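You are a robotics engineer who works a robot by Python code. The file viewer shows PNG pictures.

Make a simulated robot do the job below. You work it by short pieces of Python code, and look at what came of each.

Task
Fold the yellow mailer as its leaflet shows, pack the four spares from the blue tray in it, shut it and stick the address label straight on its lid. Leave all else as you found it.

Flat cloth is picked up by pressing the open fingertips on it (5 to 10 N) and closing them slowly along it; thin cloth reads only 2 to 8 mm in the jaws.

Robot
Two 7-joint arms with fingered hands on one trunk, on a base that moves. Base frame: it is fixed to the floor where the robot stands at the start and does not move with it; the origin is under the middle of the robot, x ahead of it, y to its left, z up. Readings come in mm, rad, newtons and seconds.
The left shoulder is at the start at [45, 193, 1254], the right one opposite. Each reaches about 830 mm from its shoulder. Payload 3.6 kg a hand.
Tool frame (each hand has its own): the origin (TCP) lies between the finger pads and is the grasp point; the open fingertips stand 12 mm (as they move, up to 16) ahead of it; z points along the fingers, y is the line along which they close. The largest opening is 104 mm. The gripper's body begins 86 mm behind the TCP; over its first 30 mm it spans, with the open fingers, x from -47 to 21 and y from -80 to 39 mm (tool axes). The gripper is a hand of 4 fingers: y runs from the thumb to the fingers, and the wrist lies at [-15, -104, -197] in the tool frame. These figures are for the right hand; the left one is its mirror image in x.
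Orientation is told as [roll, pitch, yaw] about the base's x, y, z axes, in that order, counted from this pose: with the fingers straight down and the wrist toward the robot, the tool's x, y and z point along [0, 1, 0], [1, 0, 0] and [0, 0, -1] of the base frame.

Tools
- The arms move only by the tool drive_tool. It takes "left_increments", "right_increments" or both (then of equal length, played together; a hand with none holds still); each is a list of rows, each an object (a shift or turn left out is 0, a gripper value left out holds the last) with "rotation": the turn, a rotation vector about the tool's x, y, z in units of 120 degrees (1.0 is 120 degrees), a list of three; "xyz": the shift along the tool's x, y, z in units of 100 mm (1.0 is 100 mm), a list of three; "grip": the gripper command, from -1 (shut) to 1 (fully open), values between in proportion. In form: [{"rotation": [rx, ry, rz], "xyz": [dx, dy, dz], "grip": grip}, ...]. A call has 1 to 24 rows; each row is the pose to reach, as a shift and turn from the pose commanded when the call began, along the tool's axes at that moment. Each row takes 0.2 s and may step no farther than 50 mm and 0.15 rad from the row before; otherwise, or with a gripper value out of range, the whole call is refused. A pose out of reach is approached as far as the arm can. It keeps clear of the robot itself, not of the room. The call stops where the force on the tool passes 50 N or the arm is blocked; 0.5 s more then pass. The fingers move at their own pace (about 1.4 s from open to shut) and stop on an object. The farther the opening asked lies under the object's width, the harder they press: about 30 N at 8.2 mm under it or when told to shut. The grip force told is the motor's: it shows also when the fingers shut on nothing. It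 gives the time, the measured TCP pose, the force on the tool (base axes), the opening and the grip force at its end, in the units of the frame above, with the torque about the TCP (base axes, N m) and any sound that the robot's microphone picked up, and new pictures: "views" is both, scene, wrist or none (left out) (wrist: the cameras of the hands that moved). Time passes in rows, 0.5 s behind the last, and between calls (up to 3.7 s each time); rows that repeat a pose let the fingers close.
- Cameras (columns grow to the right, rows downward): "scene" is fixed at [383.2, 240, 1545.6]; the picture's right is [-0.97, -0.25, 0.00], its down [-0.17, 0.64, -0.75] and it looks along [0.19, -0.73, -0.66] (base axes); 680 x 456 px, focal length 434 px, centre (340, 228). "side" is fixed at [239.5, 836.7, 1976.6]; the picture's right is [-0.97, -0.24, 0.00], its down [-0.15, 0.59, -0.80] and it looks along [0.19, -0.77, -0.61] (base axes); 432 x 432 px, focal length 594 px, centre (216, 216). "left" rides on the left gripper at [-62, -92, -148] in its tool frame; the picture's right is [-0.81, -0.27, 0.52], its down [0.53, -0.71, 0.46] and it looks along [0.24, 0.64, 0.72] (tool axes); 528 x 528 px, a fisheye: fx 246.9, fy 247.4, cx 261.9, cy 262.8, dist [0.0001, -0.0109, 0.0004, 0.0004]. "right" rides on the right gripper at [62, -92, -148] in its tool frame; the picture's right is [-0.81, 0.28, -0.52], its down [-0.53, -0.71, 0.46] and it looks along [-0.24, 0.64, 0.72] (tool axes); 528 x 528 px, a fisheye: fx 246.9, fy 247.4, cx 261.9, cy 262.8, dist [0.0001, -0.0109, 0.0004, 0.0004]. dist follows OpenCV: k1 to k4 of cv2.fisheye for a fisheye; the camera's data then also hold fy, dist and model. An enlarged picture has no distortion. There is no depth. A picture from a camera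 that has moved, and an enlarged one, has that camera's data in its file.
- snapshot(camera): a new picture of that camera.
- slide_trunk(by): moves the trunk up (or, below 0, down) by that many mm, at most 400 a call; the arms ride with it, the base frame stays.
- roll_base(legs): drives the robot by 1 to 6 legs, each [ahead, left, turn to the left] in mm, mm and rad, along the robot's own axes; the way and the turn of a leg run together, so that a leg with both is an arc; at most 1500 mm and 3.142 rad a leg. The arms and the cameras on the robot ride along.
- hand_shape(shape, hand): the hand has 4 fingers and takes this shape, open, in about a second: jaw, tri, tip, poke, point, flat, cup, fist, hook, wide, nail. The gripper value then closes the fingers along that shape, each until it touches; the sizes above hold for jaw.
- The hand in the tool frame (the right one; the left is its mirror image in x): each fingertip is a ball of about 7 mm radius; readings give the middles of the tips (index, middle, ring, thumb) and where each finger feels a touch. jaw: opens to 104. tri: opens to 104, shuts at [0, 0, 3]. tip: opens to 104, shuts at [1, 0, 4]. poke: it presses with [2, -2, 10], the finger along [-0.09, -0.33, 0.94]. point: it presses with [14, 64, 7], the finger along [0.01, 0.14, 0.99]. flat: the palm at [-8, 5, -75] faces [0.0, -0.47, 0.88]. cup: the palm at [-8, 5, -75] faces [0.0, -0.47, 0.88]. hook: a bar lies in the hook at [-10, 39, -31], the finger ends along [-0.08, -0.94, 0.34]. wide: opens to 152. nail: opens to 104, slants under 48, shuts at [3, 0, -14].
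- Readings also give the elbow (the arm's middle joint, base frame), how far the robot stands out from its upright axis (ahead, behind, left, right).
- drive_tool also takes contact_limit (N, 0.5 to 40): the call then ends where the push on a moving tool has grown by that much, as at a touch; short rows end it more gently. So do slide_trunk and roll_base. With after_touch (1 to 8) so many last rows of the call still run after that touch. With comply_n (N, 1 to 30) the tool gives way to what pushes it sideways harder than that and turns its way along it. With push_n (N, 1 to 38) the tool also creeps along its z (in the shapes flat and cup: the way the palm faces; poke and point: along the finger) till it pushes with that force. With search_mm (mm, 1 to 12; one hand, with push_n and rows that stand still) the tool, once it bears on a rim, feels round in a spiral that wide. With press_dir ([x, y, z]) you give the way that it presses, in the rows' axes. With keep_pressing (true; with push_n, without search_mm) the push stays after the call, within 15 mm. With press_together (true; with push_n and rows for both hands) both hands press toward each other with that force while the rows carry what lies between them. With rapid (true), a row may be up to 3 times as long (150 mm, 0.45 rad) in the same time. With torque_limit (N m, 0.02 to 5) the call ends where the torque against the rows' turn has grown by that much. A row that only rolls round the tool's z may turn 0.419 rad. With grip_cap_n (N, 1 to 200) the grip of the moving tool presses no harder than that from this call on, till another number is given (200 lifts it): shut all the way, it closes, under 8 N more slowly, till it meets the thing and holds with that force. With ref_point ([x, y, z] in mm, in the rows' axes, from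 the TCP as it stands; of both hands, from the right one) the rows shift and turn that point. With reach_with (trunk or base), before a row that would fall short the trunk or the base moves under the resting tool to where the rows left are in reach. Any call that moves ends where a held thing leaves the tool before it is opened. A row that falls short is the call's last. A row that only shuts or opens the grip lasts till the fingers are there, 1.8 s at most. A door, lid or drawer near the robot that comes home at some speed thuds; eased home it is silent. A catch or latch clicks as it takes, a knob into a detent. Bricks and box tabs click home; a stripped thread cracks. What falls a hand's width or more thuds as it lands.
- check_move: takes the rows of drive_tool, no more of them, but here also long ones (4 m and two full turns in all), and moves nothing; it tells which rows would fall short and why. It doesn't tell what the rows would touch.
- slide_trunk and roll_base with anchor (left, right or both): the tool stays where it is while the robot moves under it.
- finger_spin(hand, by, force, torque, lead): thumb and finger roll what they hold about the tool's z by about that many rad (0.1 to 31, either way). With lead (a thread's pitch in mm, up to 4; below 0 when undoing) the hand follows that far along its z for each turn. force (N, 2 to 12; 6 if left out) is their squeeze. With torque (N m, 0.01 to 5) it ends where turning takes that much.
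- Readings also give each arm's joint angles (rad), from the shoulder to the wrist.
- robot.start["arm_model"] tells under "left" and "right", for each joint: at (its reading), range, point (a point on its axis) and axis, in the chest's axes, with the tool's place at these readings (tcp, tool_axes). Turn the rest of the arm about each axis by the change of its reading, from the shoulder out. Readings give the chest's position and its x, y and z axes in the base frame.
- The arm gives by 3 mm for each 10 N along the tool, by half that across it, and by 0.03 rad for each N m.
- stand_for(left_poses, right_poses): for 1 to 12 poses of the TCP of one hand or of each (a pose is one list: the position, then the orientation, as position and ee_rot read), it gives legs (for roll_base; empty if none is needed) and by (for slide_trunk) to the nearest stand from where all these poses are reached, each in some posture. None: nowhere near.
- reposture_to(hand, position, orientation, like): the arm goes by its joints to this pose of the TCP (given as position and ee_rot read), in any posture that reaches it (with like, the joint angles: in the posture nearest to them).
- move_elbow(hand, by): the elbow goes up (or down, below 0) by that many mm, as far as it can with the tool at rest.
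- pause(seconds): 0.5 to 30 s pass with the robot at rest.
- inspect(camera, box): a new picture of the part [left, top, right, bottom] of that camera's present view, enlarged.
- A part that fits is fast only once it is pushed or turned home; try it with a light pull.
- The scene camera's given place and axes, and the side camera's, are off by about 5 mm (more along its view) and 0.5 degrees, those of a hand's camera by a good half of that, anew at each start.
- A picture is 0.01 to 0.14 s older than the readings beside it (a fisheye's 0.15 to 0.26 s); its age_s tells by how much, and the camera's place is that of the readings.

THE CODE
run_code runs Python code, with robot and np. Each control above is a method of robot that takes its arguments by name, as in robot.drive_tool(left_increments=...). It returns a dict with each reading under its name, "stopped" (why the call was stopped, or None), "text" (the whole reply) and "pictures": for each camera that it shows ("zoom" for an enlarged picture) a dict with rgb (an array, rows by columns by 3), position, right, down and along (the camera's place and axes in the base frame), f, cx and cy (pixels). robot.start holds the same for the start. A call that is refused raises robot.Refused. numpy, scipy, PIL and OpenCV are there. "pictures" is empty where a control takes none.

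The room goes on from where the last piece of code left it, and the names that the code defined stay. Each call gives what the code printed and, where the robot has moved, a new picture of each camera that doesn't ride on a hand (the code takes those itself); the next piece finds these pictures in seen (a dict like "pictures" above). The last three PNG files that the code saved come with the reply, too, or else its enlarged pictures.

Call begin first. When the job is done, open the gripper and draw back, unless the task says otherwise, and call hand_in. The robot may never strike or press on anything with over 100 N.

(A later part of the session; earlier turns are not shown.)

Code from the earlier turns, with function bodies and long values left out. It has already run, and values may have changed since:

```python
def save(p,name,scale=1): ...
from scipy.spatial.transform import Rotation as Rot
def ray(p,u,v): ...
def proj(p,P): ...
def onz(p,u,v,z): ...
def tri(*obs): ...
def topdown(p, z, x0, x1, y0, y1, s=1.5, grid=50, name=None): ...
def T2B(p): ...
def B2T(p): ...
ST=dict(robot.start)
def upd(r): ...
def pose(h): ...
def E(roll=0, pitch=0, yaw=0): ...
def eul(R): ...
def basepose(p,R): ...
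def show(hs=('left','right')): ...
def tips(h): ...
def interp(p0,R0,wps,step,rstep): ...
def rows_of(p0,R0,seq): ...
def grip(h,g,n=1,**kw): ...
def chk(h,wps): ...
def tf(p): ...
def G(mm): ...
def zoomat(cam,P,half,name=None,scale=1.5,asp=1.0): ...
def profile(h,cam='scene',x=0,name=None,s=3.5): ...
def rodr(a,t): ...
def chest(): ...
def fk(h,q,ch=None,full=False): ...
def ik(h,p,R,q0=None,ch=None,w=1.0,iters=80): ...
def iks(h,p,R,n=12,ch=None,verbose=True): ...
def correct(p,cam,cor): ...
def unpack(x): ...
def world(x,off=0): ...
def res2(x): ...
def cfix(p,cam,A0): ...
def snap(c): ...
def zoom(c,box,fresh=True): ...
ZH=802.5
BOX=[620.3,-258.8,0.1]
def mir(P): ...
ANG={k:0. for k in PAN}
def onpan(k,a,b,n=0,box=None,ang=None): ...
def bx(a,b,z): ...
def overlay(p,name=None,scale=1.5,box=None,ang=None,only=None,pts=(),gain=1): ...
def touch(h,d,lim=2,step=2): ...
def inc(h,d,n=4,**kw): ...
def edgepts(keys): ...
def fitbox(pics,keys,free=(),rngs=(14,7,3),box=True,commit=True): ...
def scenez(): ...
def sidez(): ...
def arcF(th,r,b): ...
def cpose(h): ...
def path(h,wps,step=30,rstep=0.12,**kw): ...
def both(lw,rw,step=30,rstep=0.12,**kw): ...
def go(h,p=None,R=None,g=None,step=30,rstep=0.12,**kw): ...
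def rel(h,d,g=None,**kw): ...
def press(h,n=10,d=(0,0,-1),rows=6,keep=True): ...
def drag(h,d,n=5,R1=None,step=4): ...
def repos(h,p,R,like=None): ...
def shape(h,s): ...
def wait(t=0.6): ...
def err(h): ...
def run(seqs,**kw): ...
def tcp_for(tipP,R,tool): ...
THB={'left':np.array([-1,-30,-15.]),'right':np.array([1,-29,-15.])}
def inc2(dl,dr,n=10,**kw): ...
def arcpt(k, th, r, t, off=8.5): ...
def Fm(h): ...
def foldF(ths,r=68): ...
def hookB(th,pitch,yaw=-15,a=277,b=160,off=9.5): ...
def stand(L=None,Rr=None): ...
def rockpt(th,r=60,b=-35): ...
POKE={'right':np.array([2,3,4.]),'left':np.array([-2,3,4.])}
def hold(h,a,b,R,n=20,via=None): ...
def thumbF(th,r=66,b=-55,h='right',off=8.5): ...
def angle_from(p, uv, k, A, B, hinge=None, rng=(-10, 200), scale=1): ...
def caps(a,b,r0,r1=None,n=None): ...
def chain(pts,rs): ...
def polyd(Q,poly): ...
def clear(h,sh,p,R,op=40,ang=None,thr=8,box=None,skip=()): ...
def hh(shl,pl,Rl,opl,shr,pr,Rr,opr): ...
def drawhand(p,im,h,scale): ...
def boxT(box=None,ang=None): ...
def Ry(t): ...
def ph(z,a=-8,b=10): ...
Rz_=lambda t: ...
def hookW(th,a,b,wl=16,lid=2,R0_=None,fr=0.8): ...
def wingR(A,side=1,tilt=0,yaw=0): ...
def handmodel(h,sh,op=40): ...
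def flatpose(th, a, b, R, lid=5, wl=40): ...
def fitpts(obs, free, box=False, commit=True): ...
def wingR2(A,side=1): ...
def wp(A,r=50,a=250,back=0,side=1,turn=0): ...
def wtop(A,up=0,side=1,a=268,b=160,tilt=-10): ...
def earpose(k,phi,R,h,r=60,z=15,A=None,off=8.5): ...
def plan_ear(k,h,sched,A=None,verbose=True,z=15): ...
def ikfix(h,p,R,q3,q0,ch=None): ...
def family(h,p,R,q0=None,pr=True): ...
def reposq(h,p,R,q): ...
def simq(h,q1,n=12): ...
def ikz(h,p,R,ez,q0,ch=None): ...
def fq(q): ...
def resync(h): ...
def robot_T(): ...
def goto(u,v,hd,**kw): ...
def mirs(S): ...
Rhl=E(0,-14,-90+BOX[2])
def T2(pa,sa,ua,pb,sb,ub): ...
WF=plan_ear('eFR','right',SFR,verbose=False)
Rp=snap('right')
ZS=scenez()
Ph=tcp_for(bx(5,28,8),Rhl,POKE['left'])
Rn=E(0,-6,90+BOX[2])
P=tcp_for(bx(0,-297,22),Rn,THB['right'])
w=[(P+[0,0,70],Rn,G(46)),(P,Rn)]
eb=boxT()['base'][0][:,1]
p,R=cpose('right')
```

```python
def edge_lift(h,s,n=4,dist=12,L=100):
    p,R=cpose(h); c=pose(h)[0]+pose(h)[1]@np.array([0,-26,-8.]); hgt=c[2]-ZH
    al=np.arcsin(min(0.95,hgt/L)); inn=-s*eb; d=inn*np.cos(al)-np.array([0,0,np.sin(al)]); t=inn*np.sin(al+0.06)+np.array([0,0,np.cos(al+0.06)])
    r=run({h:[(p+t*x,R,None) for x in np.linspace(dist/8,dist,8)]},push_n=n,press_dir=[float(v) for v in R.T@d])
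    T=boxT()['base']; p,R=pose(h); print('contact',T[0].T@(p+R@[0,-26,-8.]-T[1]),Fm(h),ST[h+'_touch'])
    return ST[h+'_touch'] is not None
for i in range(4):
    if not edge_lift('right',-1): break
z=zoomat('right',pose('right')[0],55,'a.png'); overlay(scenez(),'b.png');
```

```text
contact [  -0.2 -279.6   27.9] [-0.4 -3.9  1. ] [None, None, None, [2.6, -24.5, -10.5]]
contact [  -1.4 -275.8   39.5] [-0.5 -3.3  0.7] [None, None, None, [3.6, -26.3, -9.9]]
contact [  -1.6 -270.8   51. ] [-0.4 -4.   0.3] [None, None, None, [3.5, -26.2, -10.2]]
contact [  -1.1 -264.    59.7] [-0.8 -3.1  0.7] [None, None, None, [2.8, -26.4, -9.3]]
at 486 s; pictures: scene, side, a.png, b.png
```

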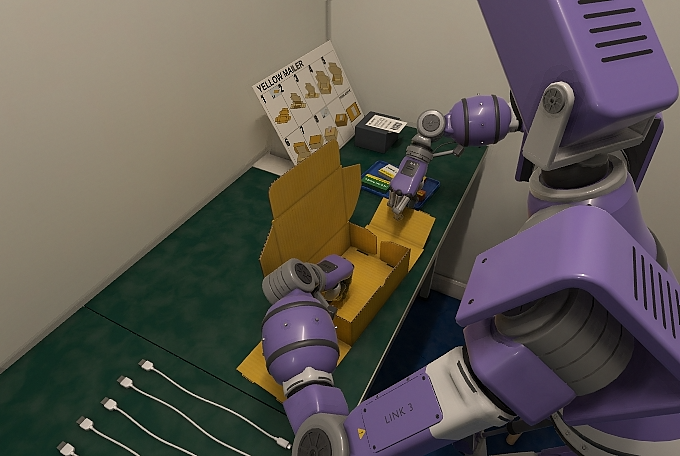

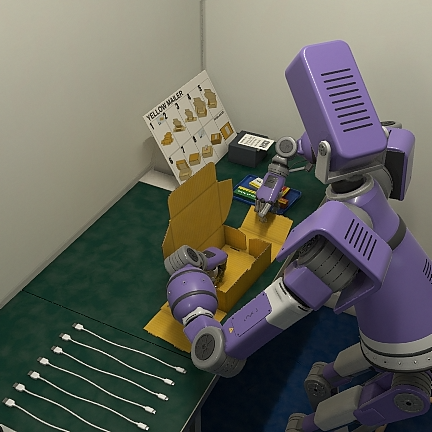

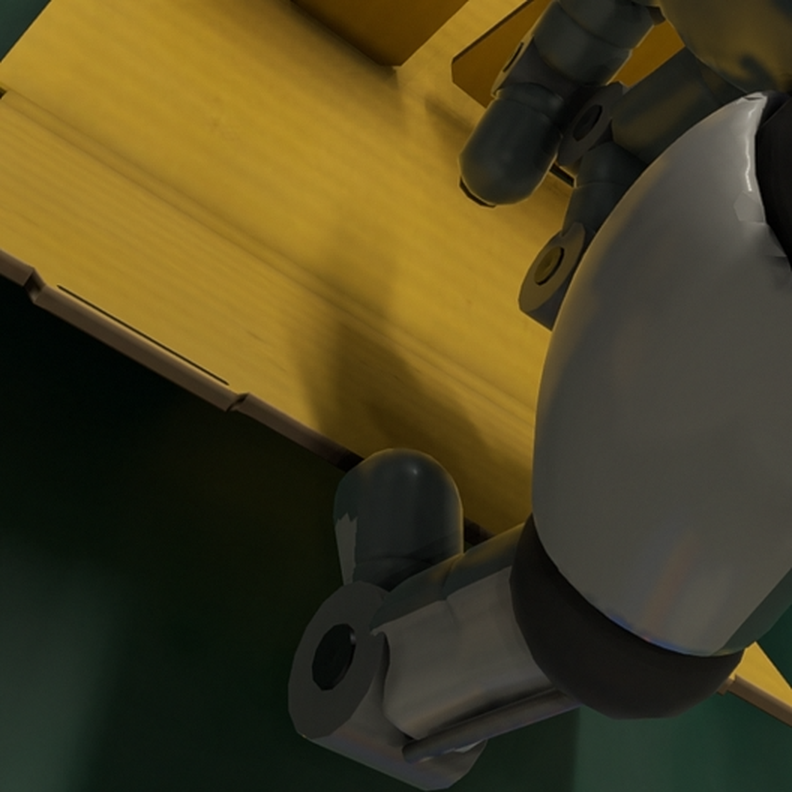

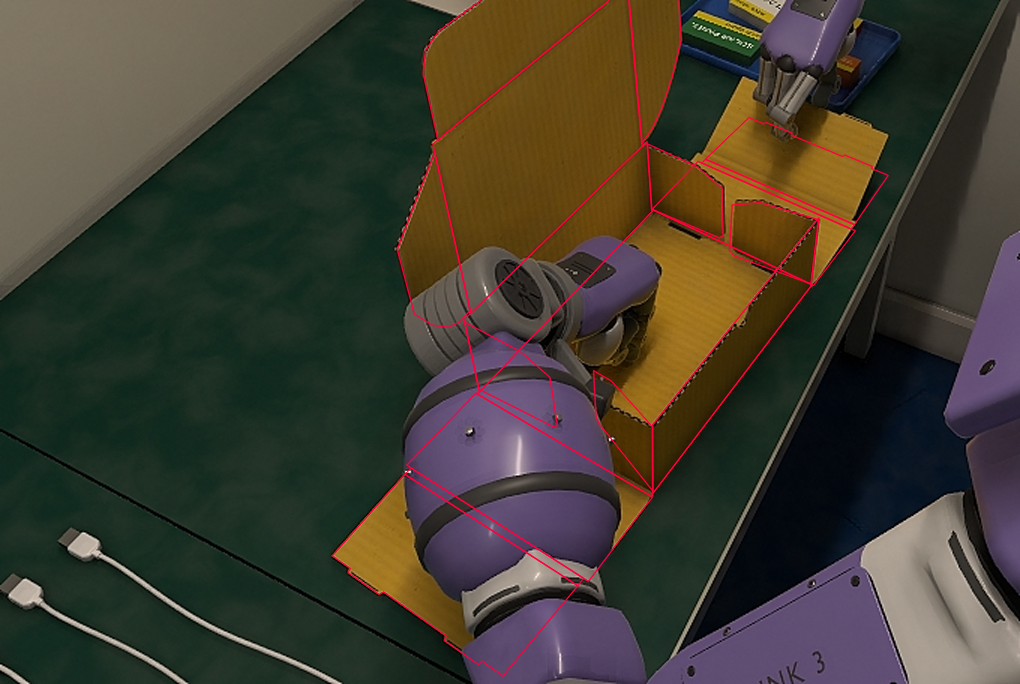

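```python
edge_lift('right',-1)
rel('right',-eb*38+[0,0,-8],step=5); wait(0.8); resync('right')
ANG.update(SR=1,TR=14,IR=14)
Rp=snap('right'); ZS=scenez()
fitbox([ZS,Rp],['SR','IR'],free=['SR','TR','IR'],rngs=(14,7,3),box=False)
overlay(Rp,'a.png',1.8); overlay(ZS,'b.png');
```

```text
contact [  -1.9 -256.4   69.8] [ 0.5 -3.9  1.4] [None, None, None, [4.1, -25.3, -7.6]]
fit [ 581.  -259.8   -6.7    2.7  -51.2   58. ] n [33, 18] rms 0.39
at 492 s; pictures: scene, side, a.png, b.png
```

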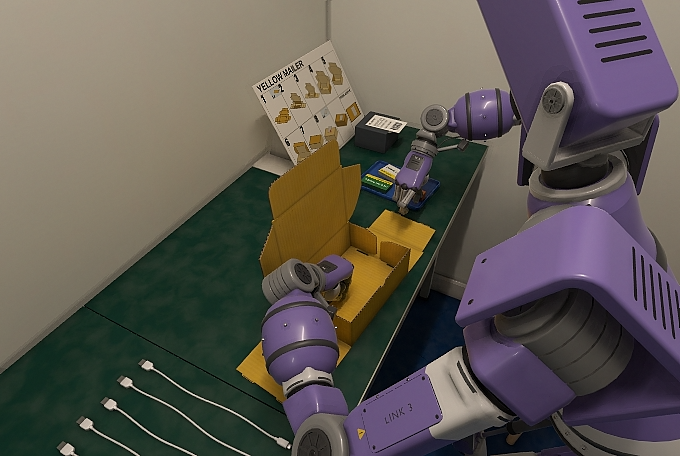

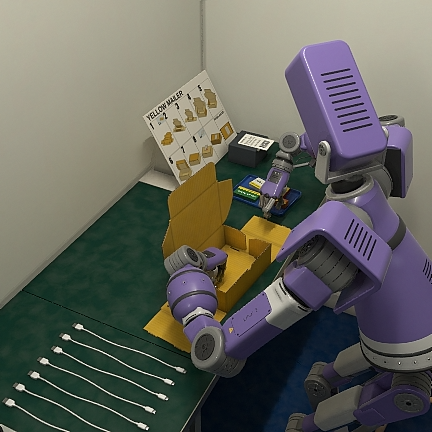

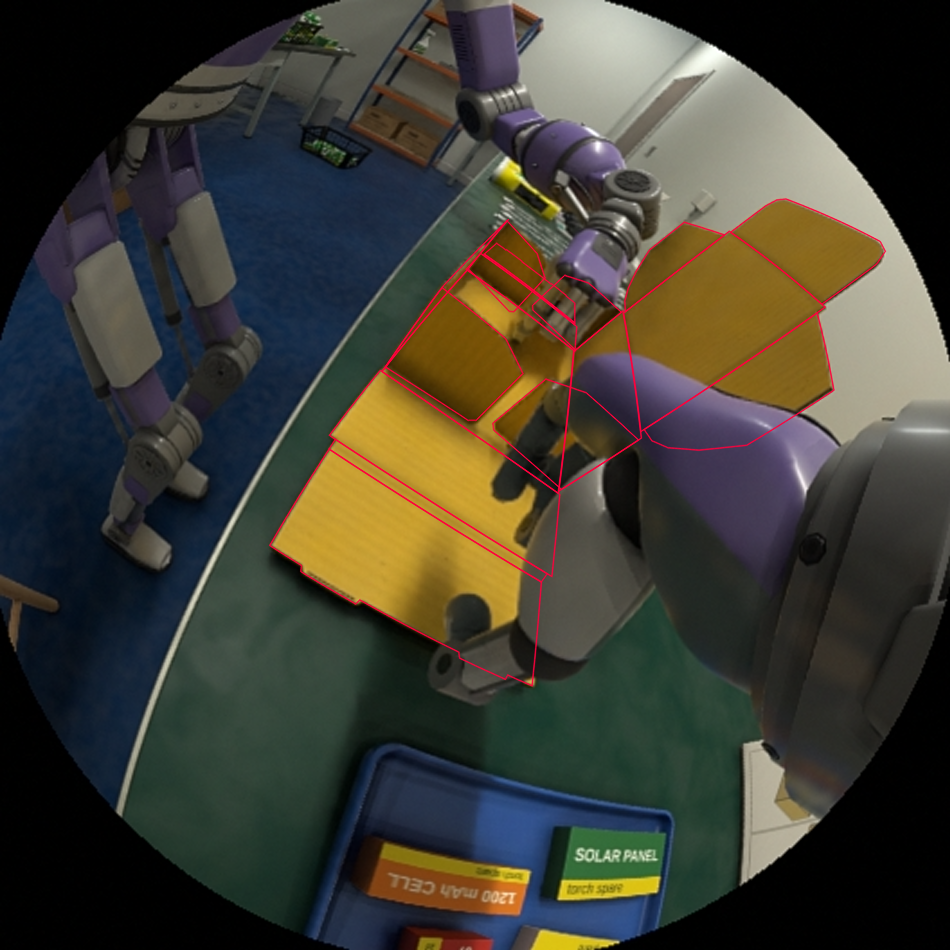

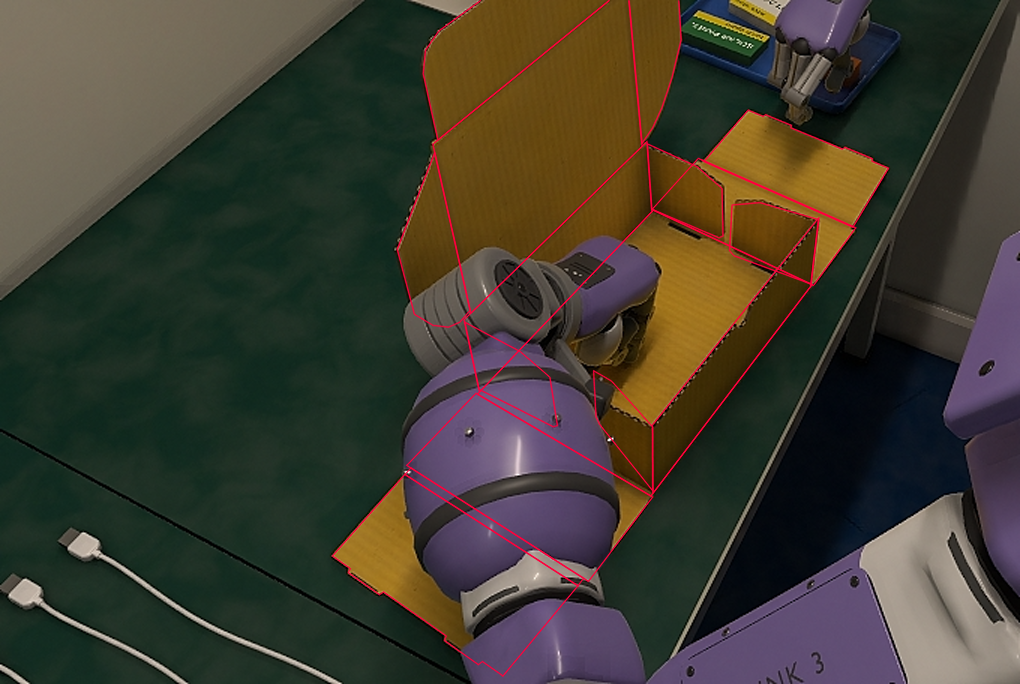

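```python
ANG.update(SR=1,TR=3.5,IR=3.5)
Rn=E(0,-13,90+BOX[2]); THB['right']=np.array(ST['right_fingertips'][3]); print(THB)
path('right',[(tcp_for(bx(0,-298,30),Rn,THB['right']),Rn),(tcp_for(bx(0,-298,13),Rn,THB['right']),Rn)],step=10); err('right')
touch('right',[0,0,-12],lim=2,step=1); show('right'); print(tips('right')[3],ST['right_touch'])
rel('right',eb*25+[0,0,0.5],step=2); show('right'); print(tips('right')[3],ST['right_touch'])
z=zoomat('right',pose('right')[0],55,'a.png')
```

```text
{'left': array([ -1., -30., -15.]), 'right': array([  1.3, -31.6, -14.9])}
right meas-cmd [-0.6 -0.2 -0.7]
STOPPED: stopped in row 9 (right hand): the force on the tool changed by as much as was asked; the commanded pose now l
right p [ 550.5 -523.5  801.2] eul [ -0.1 -12.7  83. ] F [-0.2  0.4  1.2] open 46.3 gF 0.0 nail q [0.33, 1.19, -0.21, 1.61, -1.06, 1.17, 1.5]
[ 545.1 -557.2  808.8] [None, None, None, [-2.9, -34.0, -6.7]]
right p [ 554.7 -498.4  801.8] eul [ -0.1 -12.8  83.1] F [-0.6 -0.6 -0.2] open 44.9 gF 0.1 nail q [0.37, 1.17, -0.25, 1.67, -1.1, 1.13, 1.58]
[ 550.4 -530.7  808.4] None
at 499 s; pictures: scene, side, a.png
```

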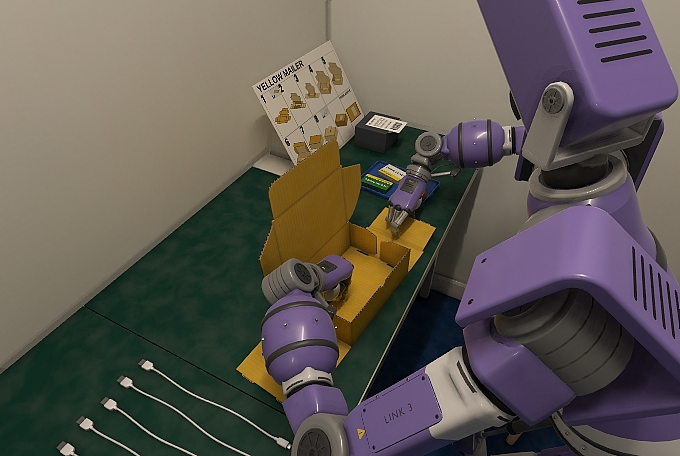

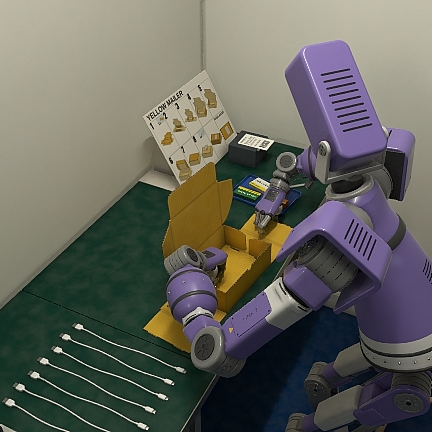

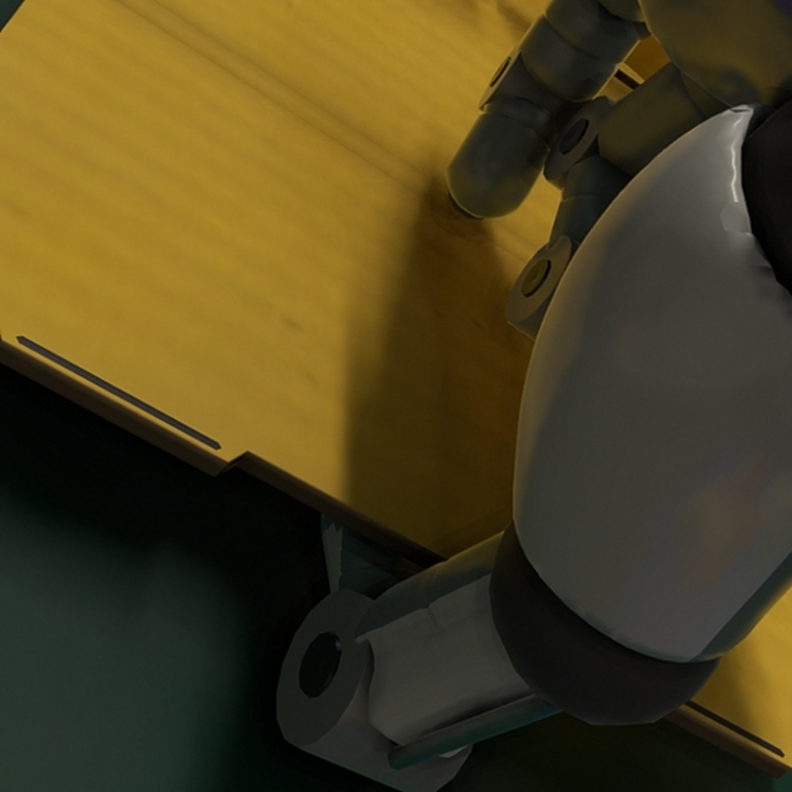

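```python
def sidepose(h,S,bend,pitch,b=272,a=0,off=8):
    n,s=('R',-1) if h=='right' else ('L',1); A={'S'+n:S,'T'+n:bend/2,'I'+n:bend/2}
    R=E(0,pitch,-s*90+BOX[2]); return tcp_for(onpan('I'+n,a,s*b,-off,ang=A),R,THB[h]),R
path('right',[sidepose('right',*x) for x in[(2,14,-14),(5,28,-15),(10,40,-15),(20,45,-14),(32,48,-12),(44,50,-10)]],step=5); wait(0.8); show(); print(ST['right_touch'])
ANG.update(SR=44,TR=25,IR=25)
Rp=snap('right'); ZS=scenez()
overlay(Rp,'a.png',1.8); overlay(ZS,'b.png');
```

```text
left p [ 590.1 -235.2  812.2] eul [  0.1 -14.7 -97. ] F [-1.5 -3.5 15.9] open 0.1 gF 0.1 poke q [1.07, 0.47, -0.94, 1.68, -1.67, 1.1, 2.16]
right p [ 563.6 -410.5  917.7] eul [  0.2 -10.   83.3] F [-0.3  0.2 -0.6] open 45.9 gF 0.0 nail q [0.65, 1.25, -0.33, 2.06, -1.24, 1.11, 2.13]
[None, None, None, [1.5, -22.8, -14.7]]
at 509 s; pictures: scene, side, a.png, b.png
```

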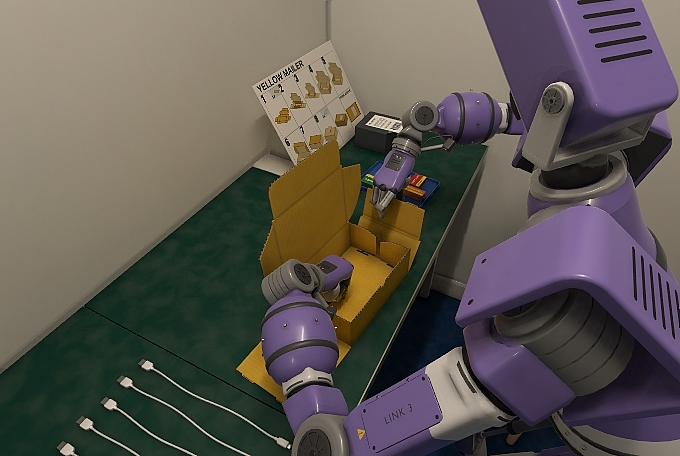

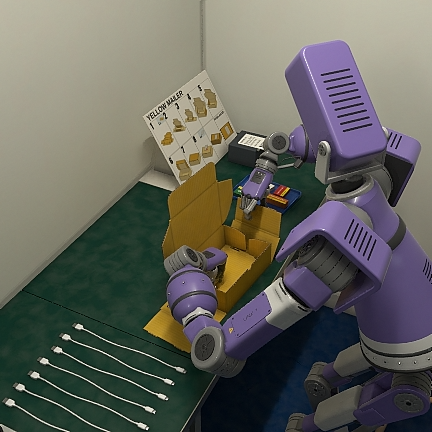

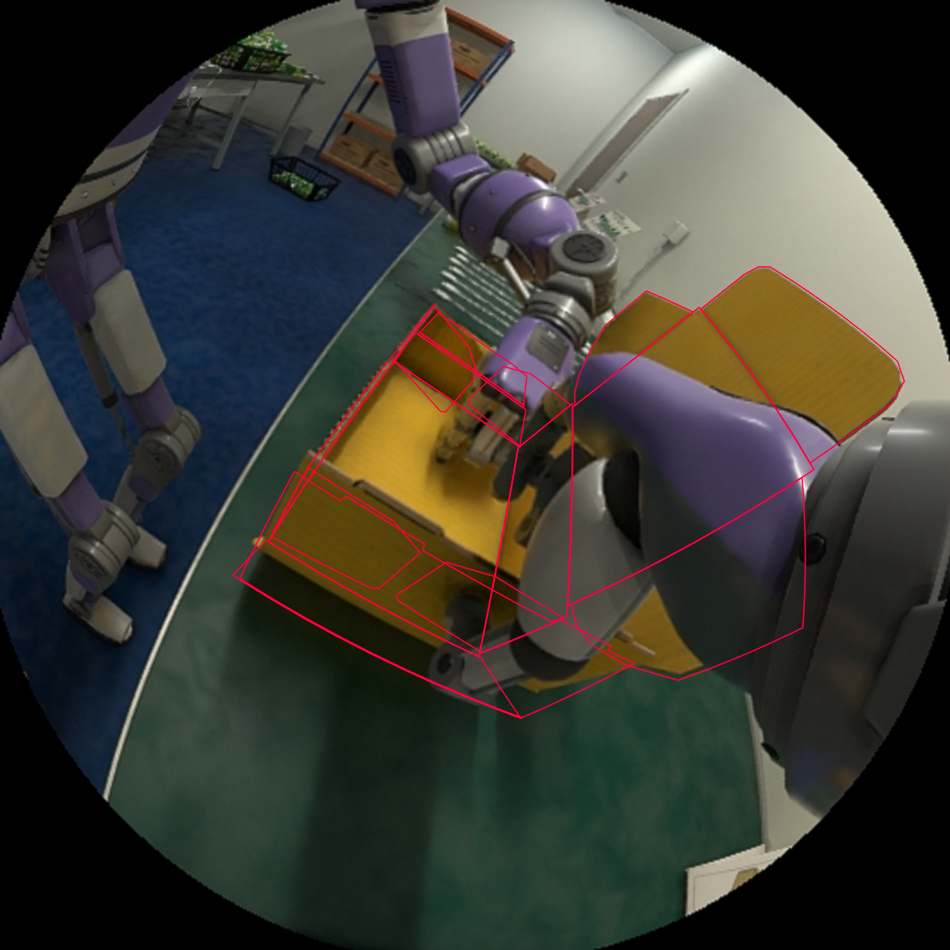

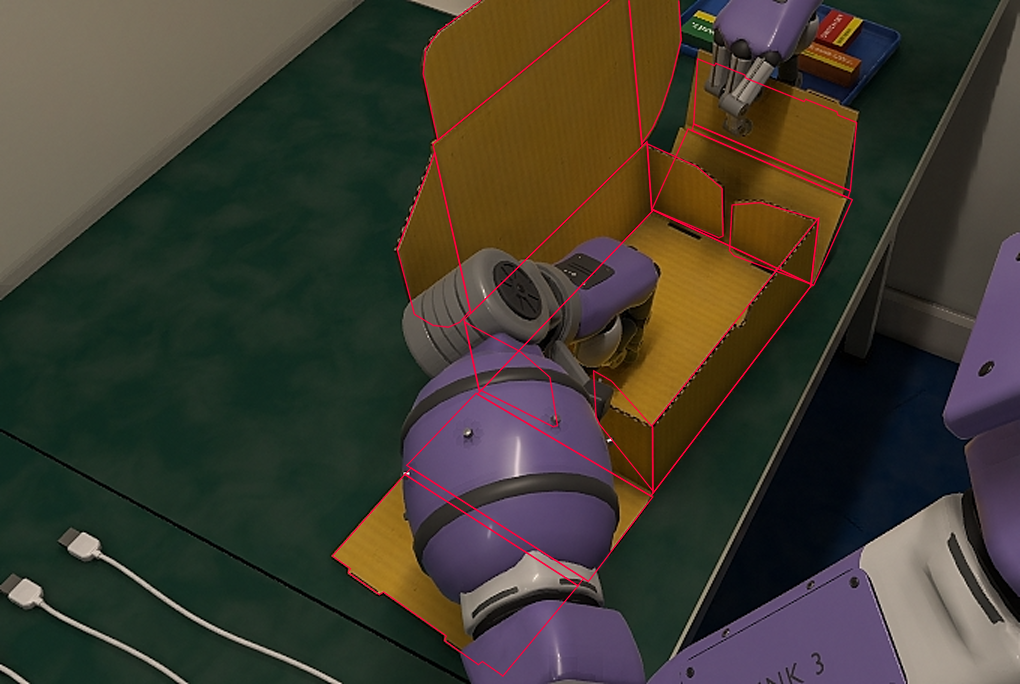

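```python
W=[sidepose('right',*x,b=270) for x in[(56,40,-12),(68,40,-15),(80,40,-18),(90,42,-20),(92,48,-22)]]
for P,R in W: print(hh('poke',*pose('left'),0,'nail',P,R,46),clear('right','nail',P,R,46,thr=10,skip=('SR','TR','IR')))
print(chk('right',W))
path('right',W,step=5); wait(1.5); show(); print(ST['right_touch'])
ANG.update(SR=90,TR=24,IR=24)
Rp=snap('right'); ZS=scenez()
overlay(Rp,'a.png',1.8); overlay(ZS,'b.png'); z=zoomat('left',bx(0,-110,70),110,'c.png')
```

```text
105 {}
88 {}
72 {}
56 {}
47 {}
every row is in reach
right fingertips at the last pose, as now bent (base frame): [[504.0, -398.0, 955.0], [498.0, -443.0, 973.0], [512.0, -454.0, 980.0], [485.0, -451.0, 934.0]]
left p [ 589.5 -236.3  812.2] eul [  0.1 -14.7 -97. ] F [-1.7 -5.8 17.6] open 0.1 gF 0.0 poke q [1.07, 0.47, -0.94, 1.68, -1.67, 1.1, 2.16]
right p [ 576.7 -300.8  930.8] eul [ -0.1 -22.1  83.5] F [ 0.1 -1.6  0.6] open 46.1 gF 0.0 nail q [0.79, 0.98, -0.47, 2.11, -1.37, 1.02, 2.3]
[None, None, None, [-2.9, -25.3, -5.8]]
at 517 s; pictures: scene, side, a.png, b.png, c.png
```

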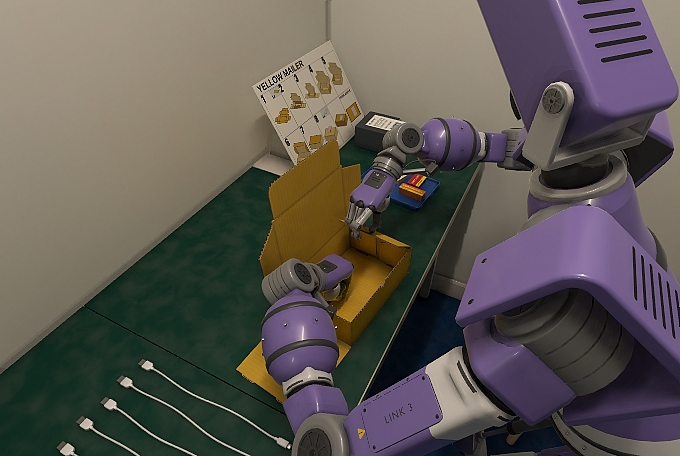

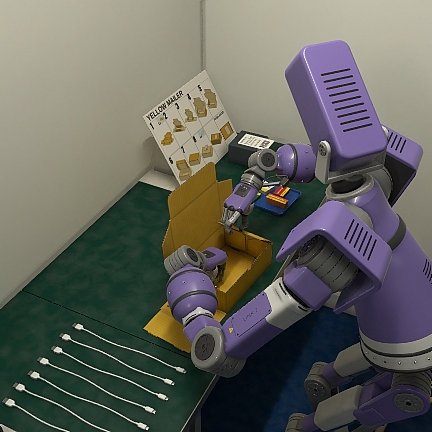

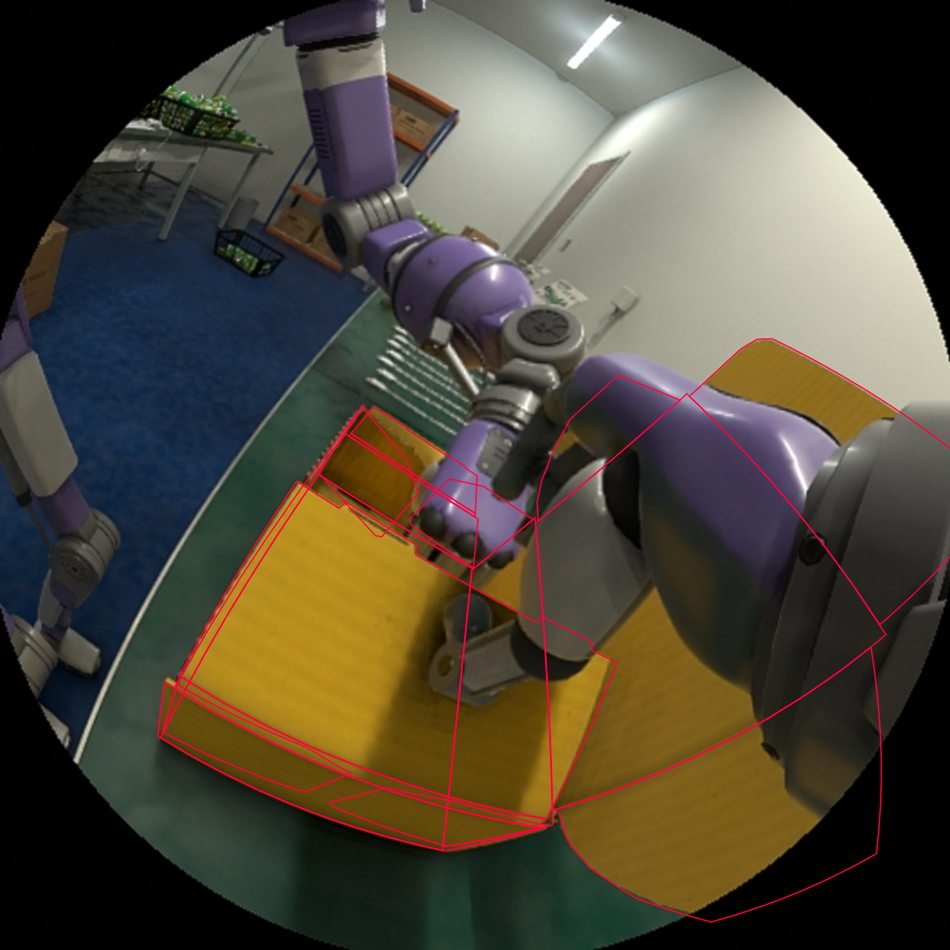

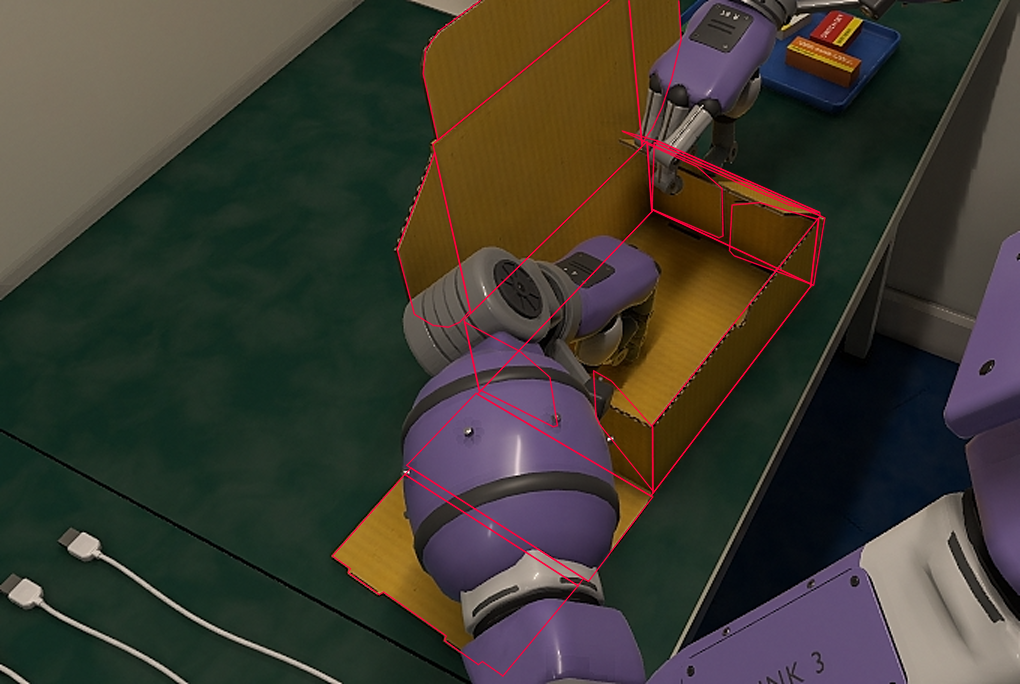

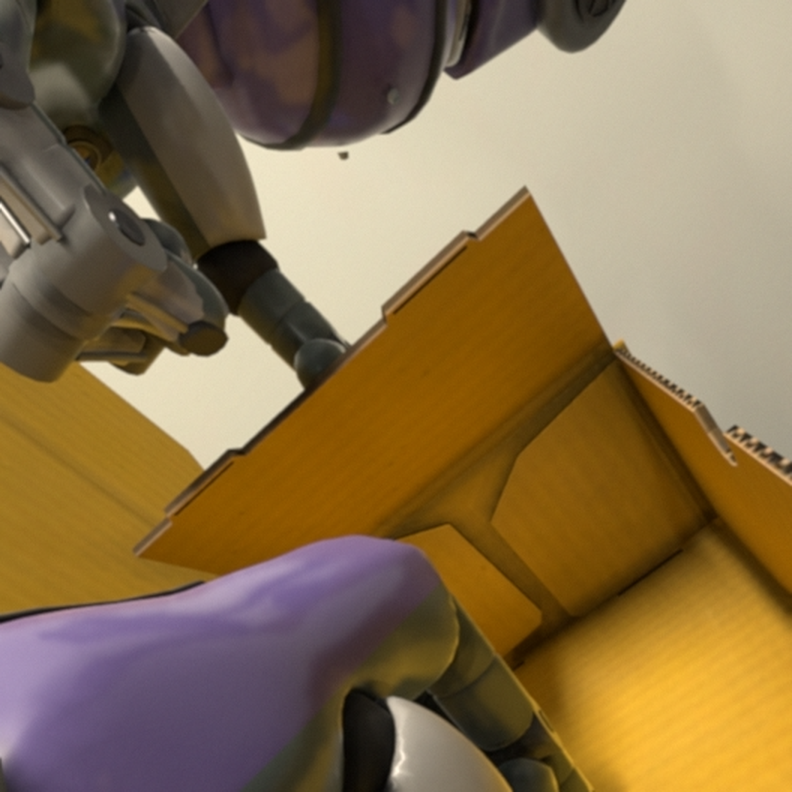

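```python
def rollpose(h,psi,r=56,zt=None,S=90,a0=-5,pitch=None,op=None,gap=0):
    n,s=('R',-1) if h=='right' else ('L',1); A={'S'+n:S,'T'+n:psi/2,'I'+n:psi/2}
    f=onpan('I'+n,a0,s*(208+r),-8.5-gap,ang=A)
    if zt is not None:
        t=onpan('S'+n,a0,s*(123+zt),-8.5,ang=A); d=f-t; L=np.linalg.norm(d); op=L-14
        pitch=-np.degrees(np.arcsin(d[2]/L))-np.degrees(2/L)
    R=E(0,pitch,-s*90+BOX[2]); P=f-R@np.array([0,op/2+7,4.5])
    return P,R,G(op),A,op,pitch
SCH=[dict(psi=10,S=65,r=60,pitch=-25,op=85,gap=15),dict(psi=20,S=72,r=60,pitch=-25,op=85),dict(psi=40,S=88,r=60,pitch=-28,op=85),dict(psi=60,r=60,pitch=-28,op=80),dict(psi=80,r=60,zt=62),dict(psi=95,r=60,zt=58),dict(psi=110,r=59,zt=52),dict(psi=125,r=58,zt=44),dict(psi=140,r=57,zt=37),dict(psi=155,r=55,zt=31),dict(psi=168,r=54,zt=28),dict(psi=178,r=53,zt=28)]
for s_ in SCH:
    P,R,g,A,op,pi=rollpose('right',**s_); q,e,mg,_=ik('right',P,R)
    print(s_['psi'],P,round(op),round(pi),clear('right','jaw',P,R,op,ang=A,thr=5),'hh',hh('poke',*pose('left'),0,'jaw',P,R,op),round(e),round(mg,2))
```

```text
10 [ 547.8 -501.   914.8] 85 -25 {} hh 193 0 0.76
20 [ 552.7 -459.2  927. ] 85 -25 {'itip-IR': 1, 'mid-IR': 1} hh 155 0 0.63
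40 [ 559.9 -397.6  920.4] 85 -28 {'itip-IR': 1, 'mid-IR': 1} hh 97 0 0.55
60 [ 562.6 -374.1  905.9] 80 -28 {'itip-IR': 1, 'mid-IR': 1} hh 71 0 0.54
80 [ 564.7 -356.8  887.6] 67 -31 {'itip-IR': 1, 'mid-IR': 1, 'ttip-SR': 0} hh 56 0 0.58
95 [ 564.9 -354.5  877.8] 65 -22 {'itip-IR': 1, 'mid-IR': 1, 'thumb-SR': 5, 'ttip-SR': 0} hh 49 0 0.52
110 [ 564.9 -354.9  866.9] 60 -16 {'itip-IR': 1, 'mid-IR': 1, 'thumb-SR': 4, 'ttip-SR': 0} hh 48 0 0.48
125 [ 564.6 -357.4  855.5] 54 -11 {'itip-IR': 1, 'mid-IR': 1, 'thumb-SR': 3, 'ttip-SR': 0} hh 50 0 0.47
140 [ 564.1 -361.6  845.7] 44 -7 {'index-IR': 4, 'itip-IR': 1, 'mid-IR': 1, 'thumb-SR': 4, 'ttip-SR': 0} hh 54 0 0.47
155 [ 563.4 -367.5  838.3] 32 -6 {'index-IR': 2, 'itip-IR': 1, 'mid-IR': 1, 'thumb-SR': 5, 'ttip-SR': 0} hh 60 0 0.48
168 [ 562.8 -373.   834.1] 21 -4 {'index-IR': 0, 'itip-IR': 0, 'mid-IR': 1, 'ttip-SR': 0} hh 66 0 0.48
178 [ 562.3 -377.3  833. ] 11 0 {'index-eFR': -1, 'index-IR': -1, 'itip-eFR': -1, 'itip-IR': -1, 'mid-eBR': 4, 'mid-eFR': 4, 'mid-IR': 1, 'ttip-SR': 0} hh 70 0 0.46
at 517 s; pictures: none, as the robot has not moved
```

```python
path('right',[sidepose('right',*x,b=270) for x in[(85,35,-20),(75,25,-18),(62,12,-18),(50,5,-18)]],step=8)
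rel('right',[0,-10,45],step=15); shape('right','jaw')
ANG.update(SR=62,TR=6,IR=6); overlay(scenez(),'a.png')
RP=[rollpose('right',**s_)[:3] for s_ in SCH]
P0=rollpose('right',psi=5,S=52,r=60,pitch=-25,op=85,gap=20)
for p_,R_,_ in interp(*cpose('right'),[(P0[0]+[0,-10,40],P0[1]),P0[:3],RP[0]],15,0.3): 
    c=clear('right','jaw',p_,R_,100,thr=10)
    if c: print(p_,c)
print(cpose('right')[0],P0[0])
```

```text
[ 553.5 -493.1  943. ] {'index-IR': 10, 'itip-IR': 1, 'mid-IR': 1}
[ 551.1 -506.3  939.2] {'itip-IR': 4, 'mid-IR': 4}
[ 547.8 -501.   914.8] {'index-IR': 8, 'itip-IR': 3, 'mid-IR': 1}
[ 560.9 -453.6  954.6] [ 543.8 -535.8  887.6]
at 523 s; pictures: scene, side, a.png
```

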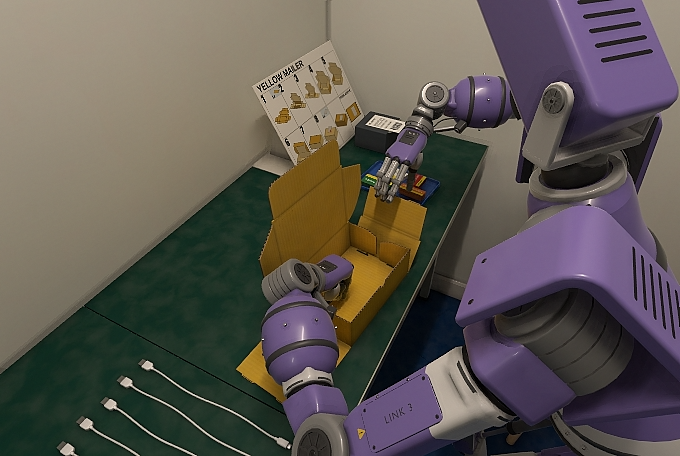

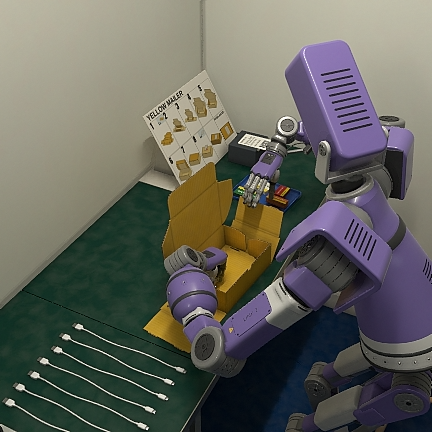

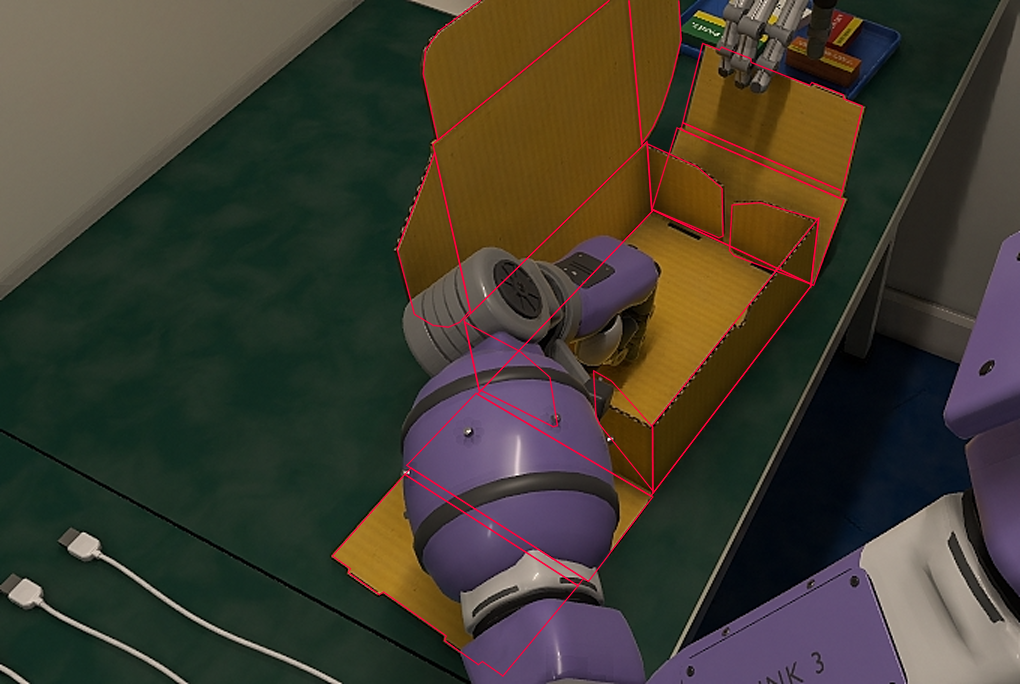

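```python
path('right',[(cpose('right')[0]+[0,-30,15],cpose('right')[1],G(85)),(P0[0]+[0,-5,70],P0[1]),(P0[0]+[0,5,20],P0[1]),RP[0]],step=15); err('right')
path('right',RP[1:6],step=5,rstep=0.05); wait(0.8); show(); print(ST['right_touch'],ST['right_fingertips'])
ANG.update(SR=90,TR=47,IR=47)
overlay(snap('right'),'a.png',1.8); overlay(zoom('scene',[300,180,440,300]),'b.png'); z=zoomat('left',bx(0,-110,70),110,'c.png')
```

```text
right meas-cmd [-0.7  0.7  0.3]
left p [ 590.6 -232.7  811.4] eul [ -0.  -14.4 -97.1] F [ 0.3 -0.3 16.7] open 0.1 gF 0.1 poke q [1.07, 0.48, -0.94, 1.68, -1.67, 1.11, 2.16]
right p [ 563.7 -352.7  877.7] eul [  0.1 -22.5  83.3] F [-0.8 -0.8  2. ] open 60.2 gF 0.8 jaw q [0.53, 1.04, -0.31, 2.0, -1.24, 1.03, 1.99]
[[6.4, 31.2, 9.1], [-11.1, 36.2, 12.2], None, [0.7, -33.1, 6.3]] [[6.2, 35.2, 3.9], [-10.5, 37.1, 3.8], [-27.6, 32.2, 0.0], [-0.6, -40.4, 3.1]]
at 536 s; pictures: scene, side, a.png, b.png, c.png
```

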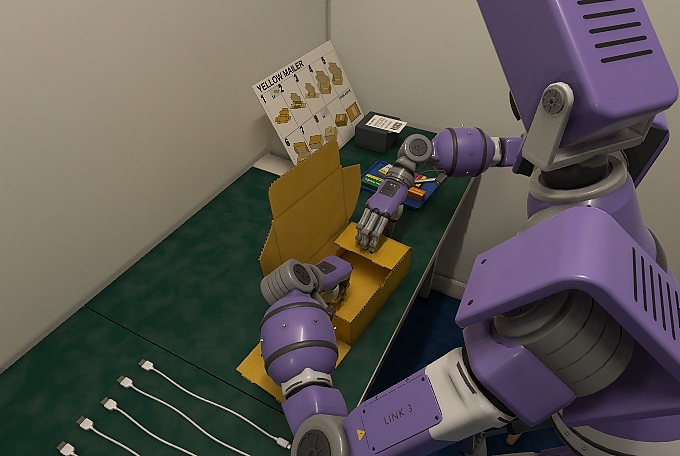

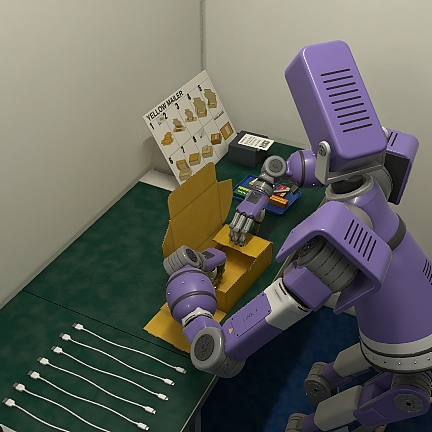

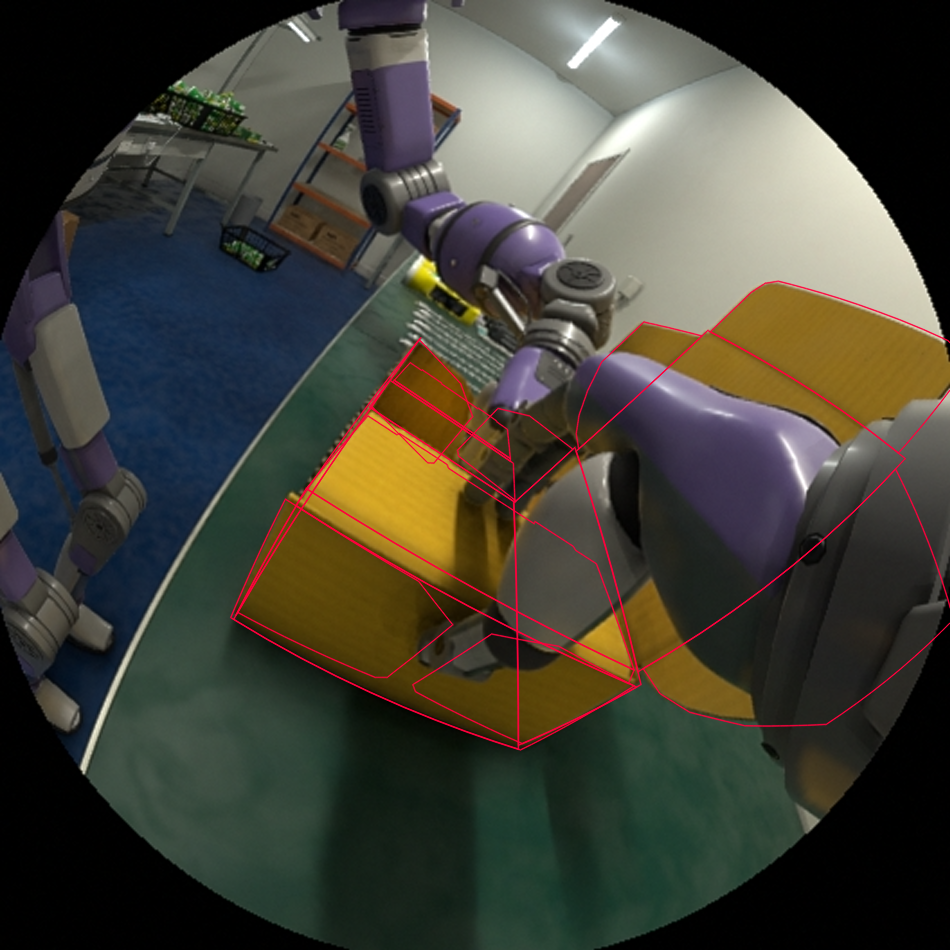

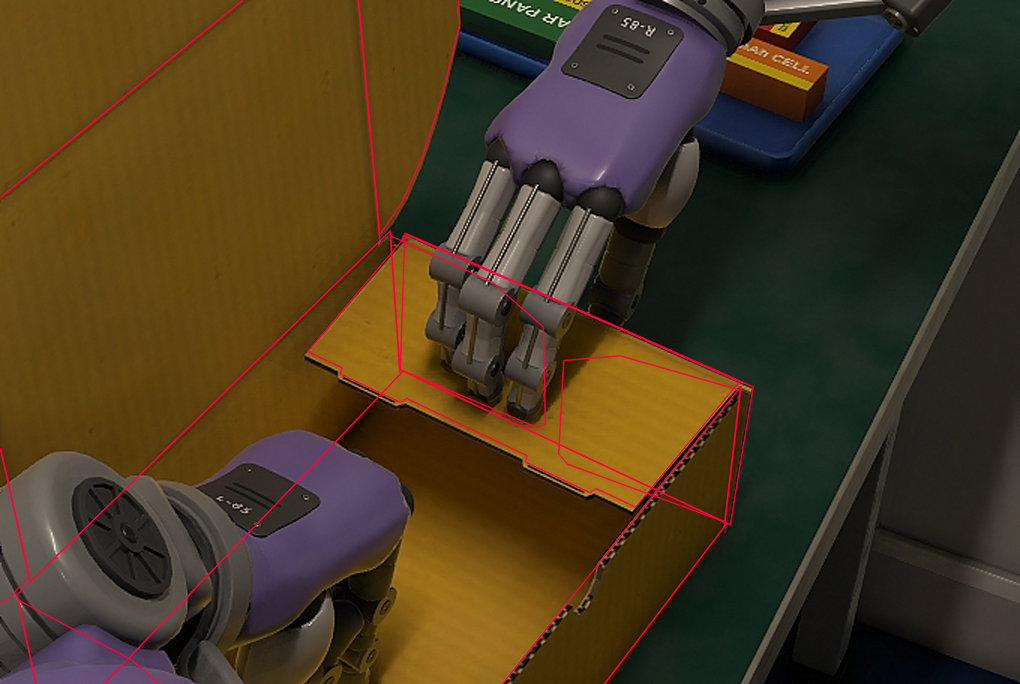

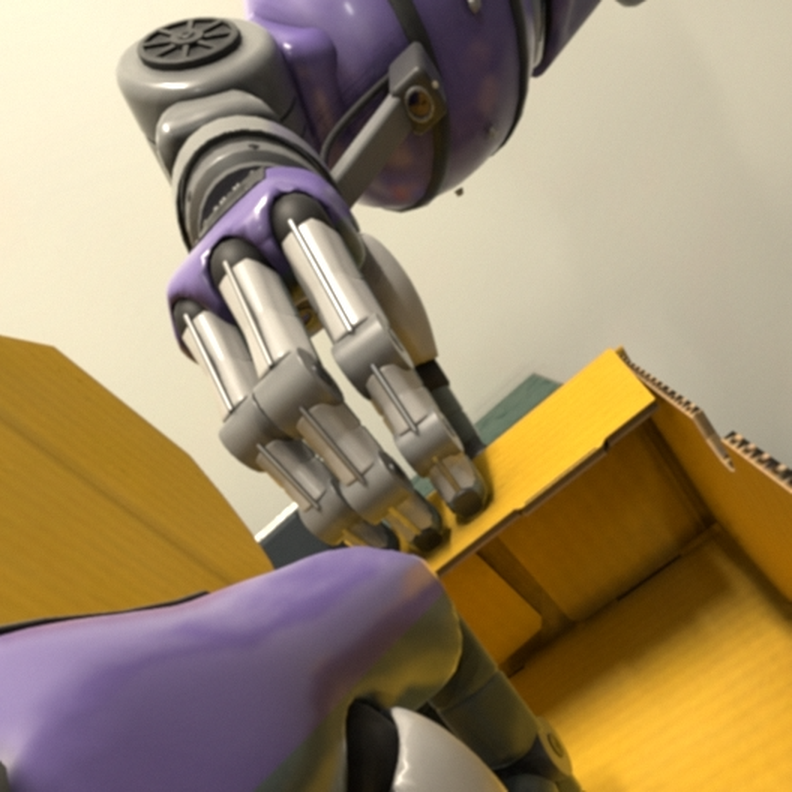

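```python
def rollrun(h,S,n=4,**kw):
    # fine rows with the grip changing along
    seq=[];prev=None
    for s_ in S:
        P,R,g=rollpose(h,**s_)[:3]
        if prev is None: p0,R0_=cpose(h); g0=LASTG[h]
        else: p0,R0_,g0=prev
        rv=Rot.from_matrix(R0_.T@R).as_rotvec()
        for i in range(1,n+1): seq.append((p0+(P-p0)*i/n,R0_@Rot.from_rotvec(rv*i/n).as_matrix(),g0+(g-g0)*i/n))
        prev=(P,R,g)
    LASTG[h]=g
    return run({h:seq},**kw)
LASTG={'right':RP[5][2]}
r=rollrun('right',SCH[6:10],grip_cap_n=20); wait(0.8); show(); print(ST['right_touch'],ST['right_fingertips'])
ANG.update(SR=90,TR=77,IR=77)
overlay(zoom('scene',[300,180,440,300]),'b.png'); z=zoomat('left',bx(0,-110,40),90,'c.png')
```

```text
left p [ 589.5 -235.2  812.2] eul [ -0.1 -14.6 -97.1] F [-3.7 -2.1 18.5] open 0.1 gF 0.0 poke q [1.07, 0.47, -0.94, 1.68, -1.67, 1.11, 2.17]
right p [ 562.2 -366.6  839.2] eul [ 0.2 -6.1 83.3] F [ 0.  -0.6  2.3] open 30.5 gF 0.9 jaw q [0.68, 1.03, -0.5, 2.04, -1.57, 1.09, 2.24]
[[6.0, 15.9, 4.4], None, None, [-0.2, -16.5, 4.7]] [[5.5, 22.2, 2.5], [-10.9, 22.6, 2.9], [-26.5, 20.3, -0.5], [0.6, -22.7, 2.9]]
at 541 s; pictures: scene, side, b.png, c.png
```

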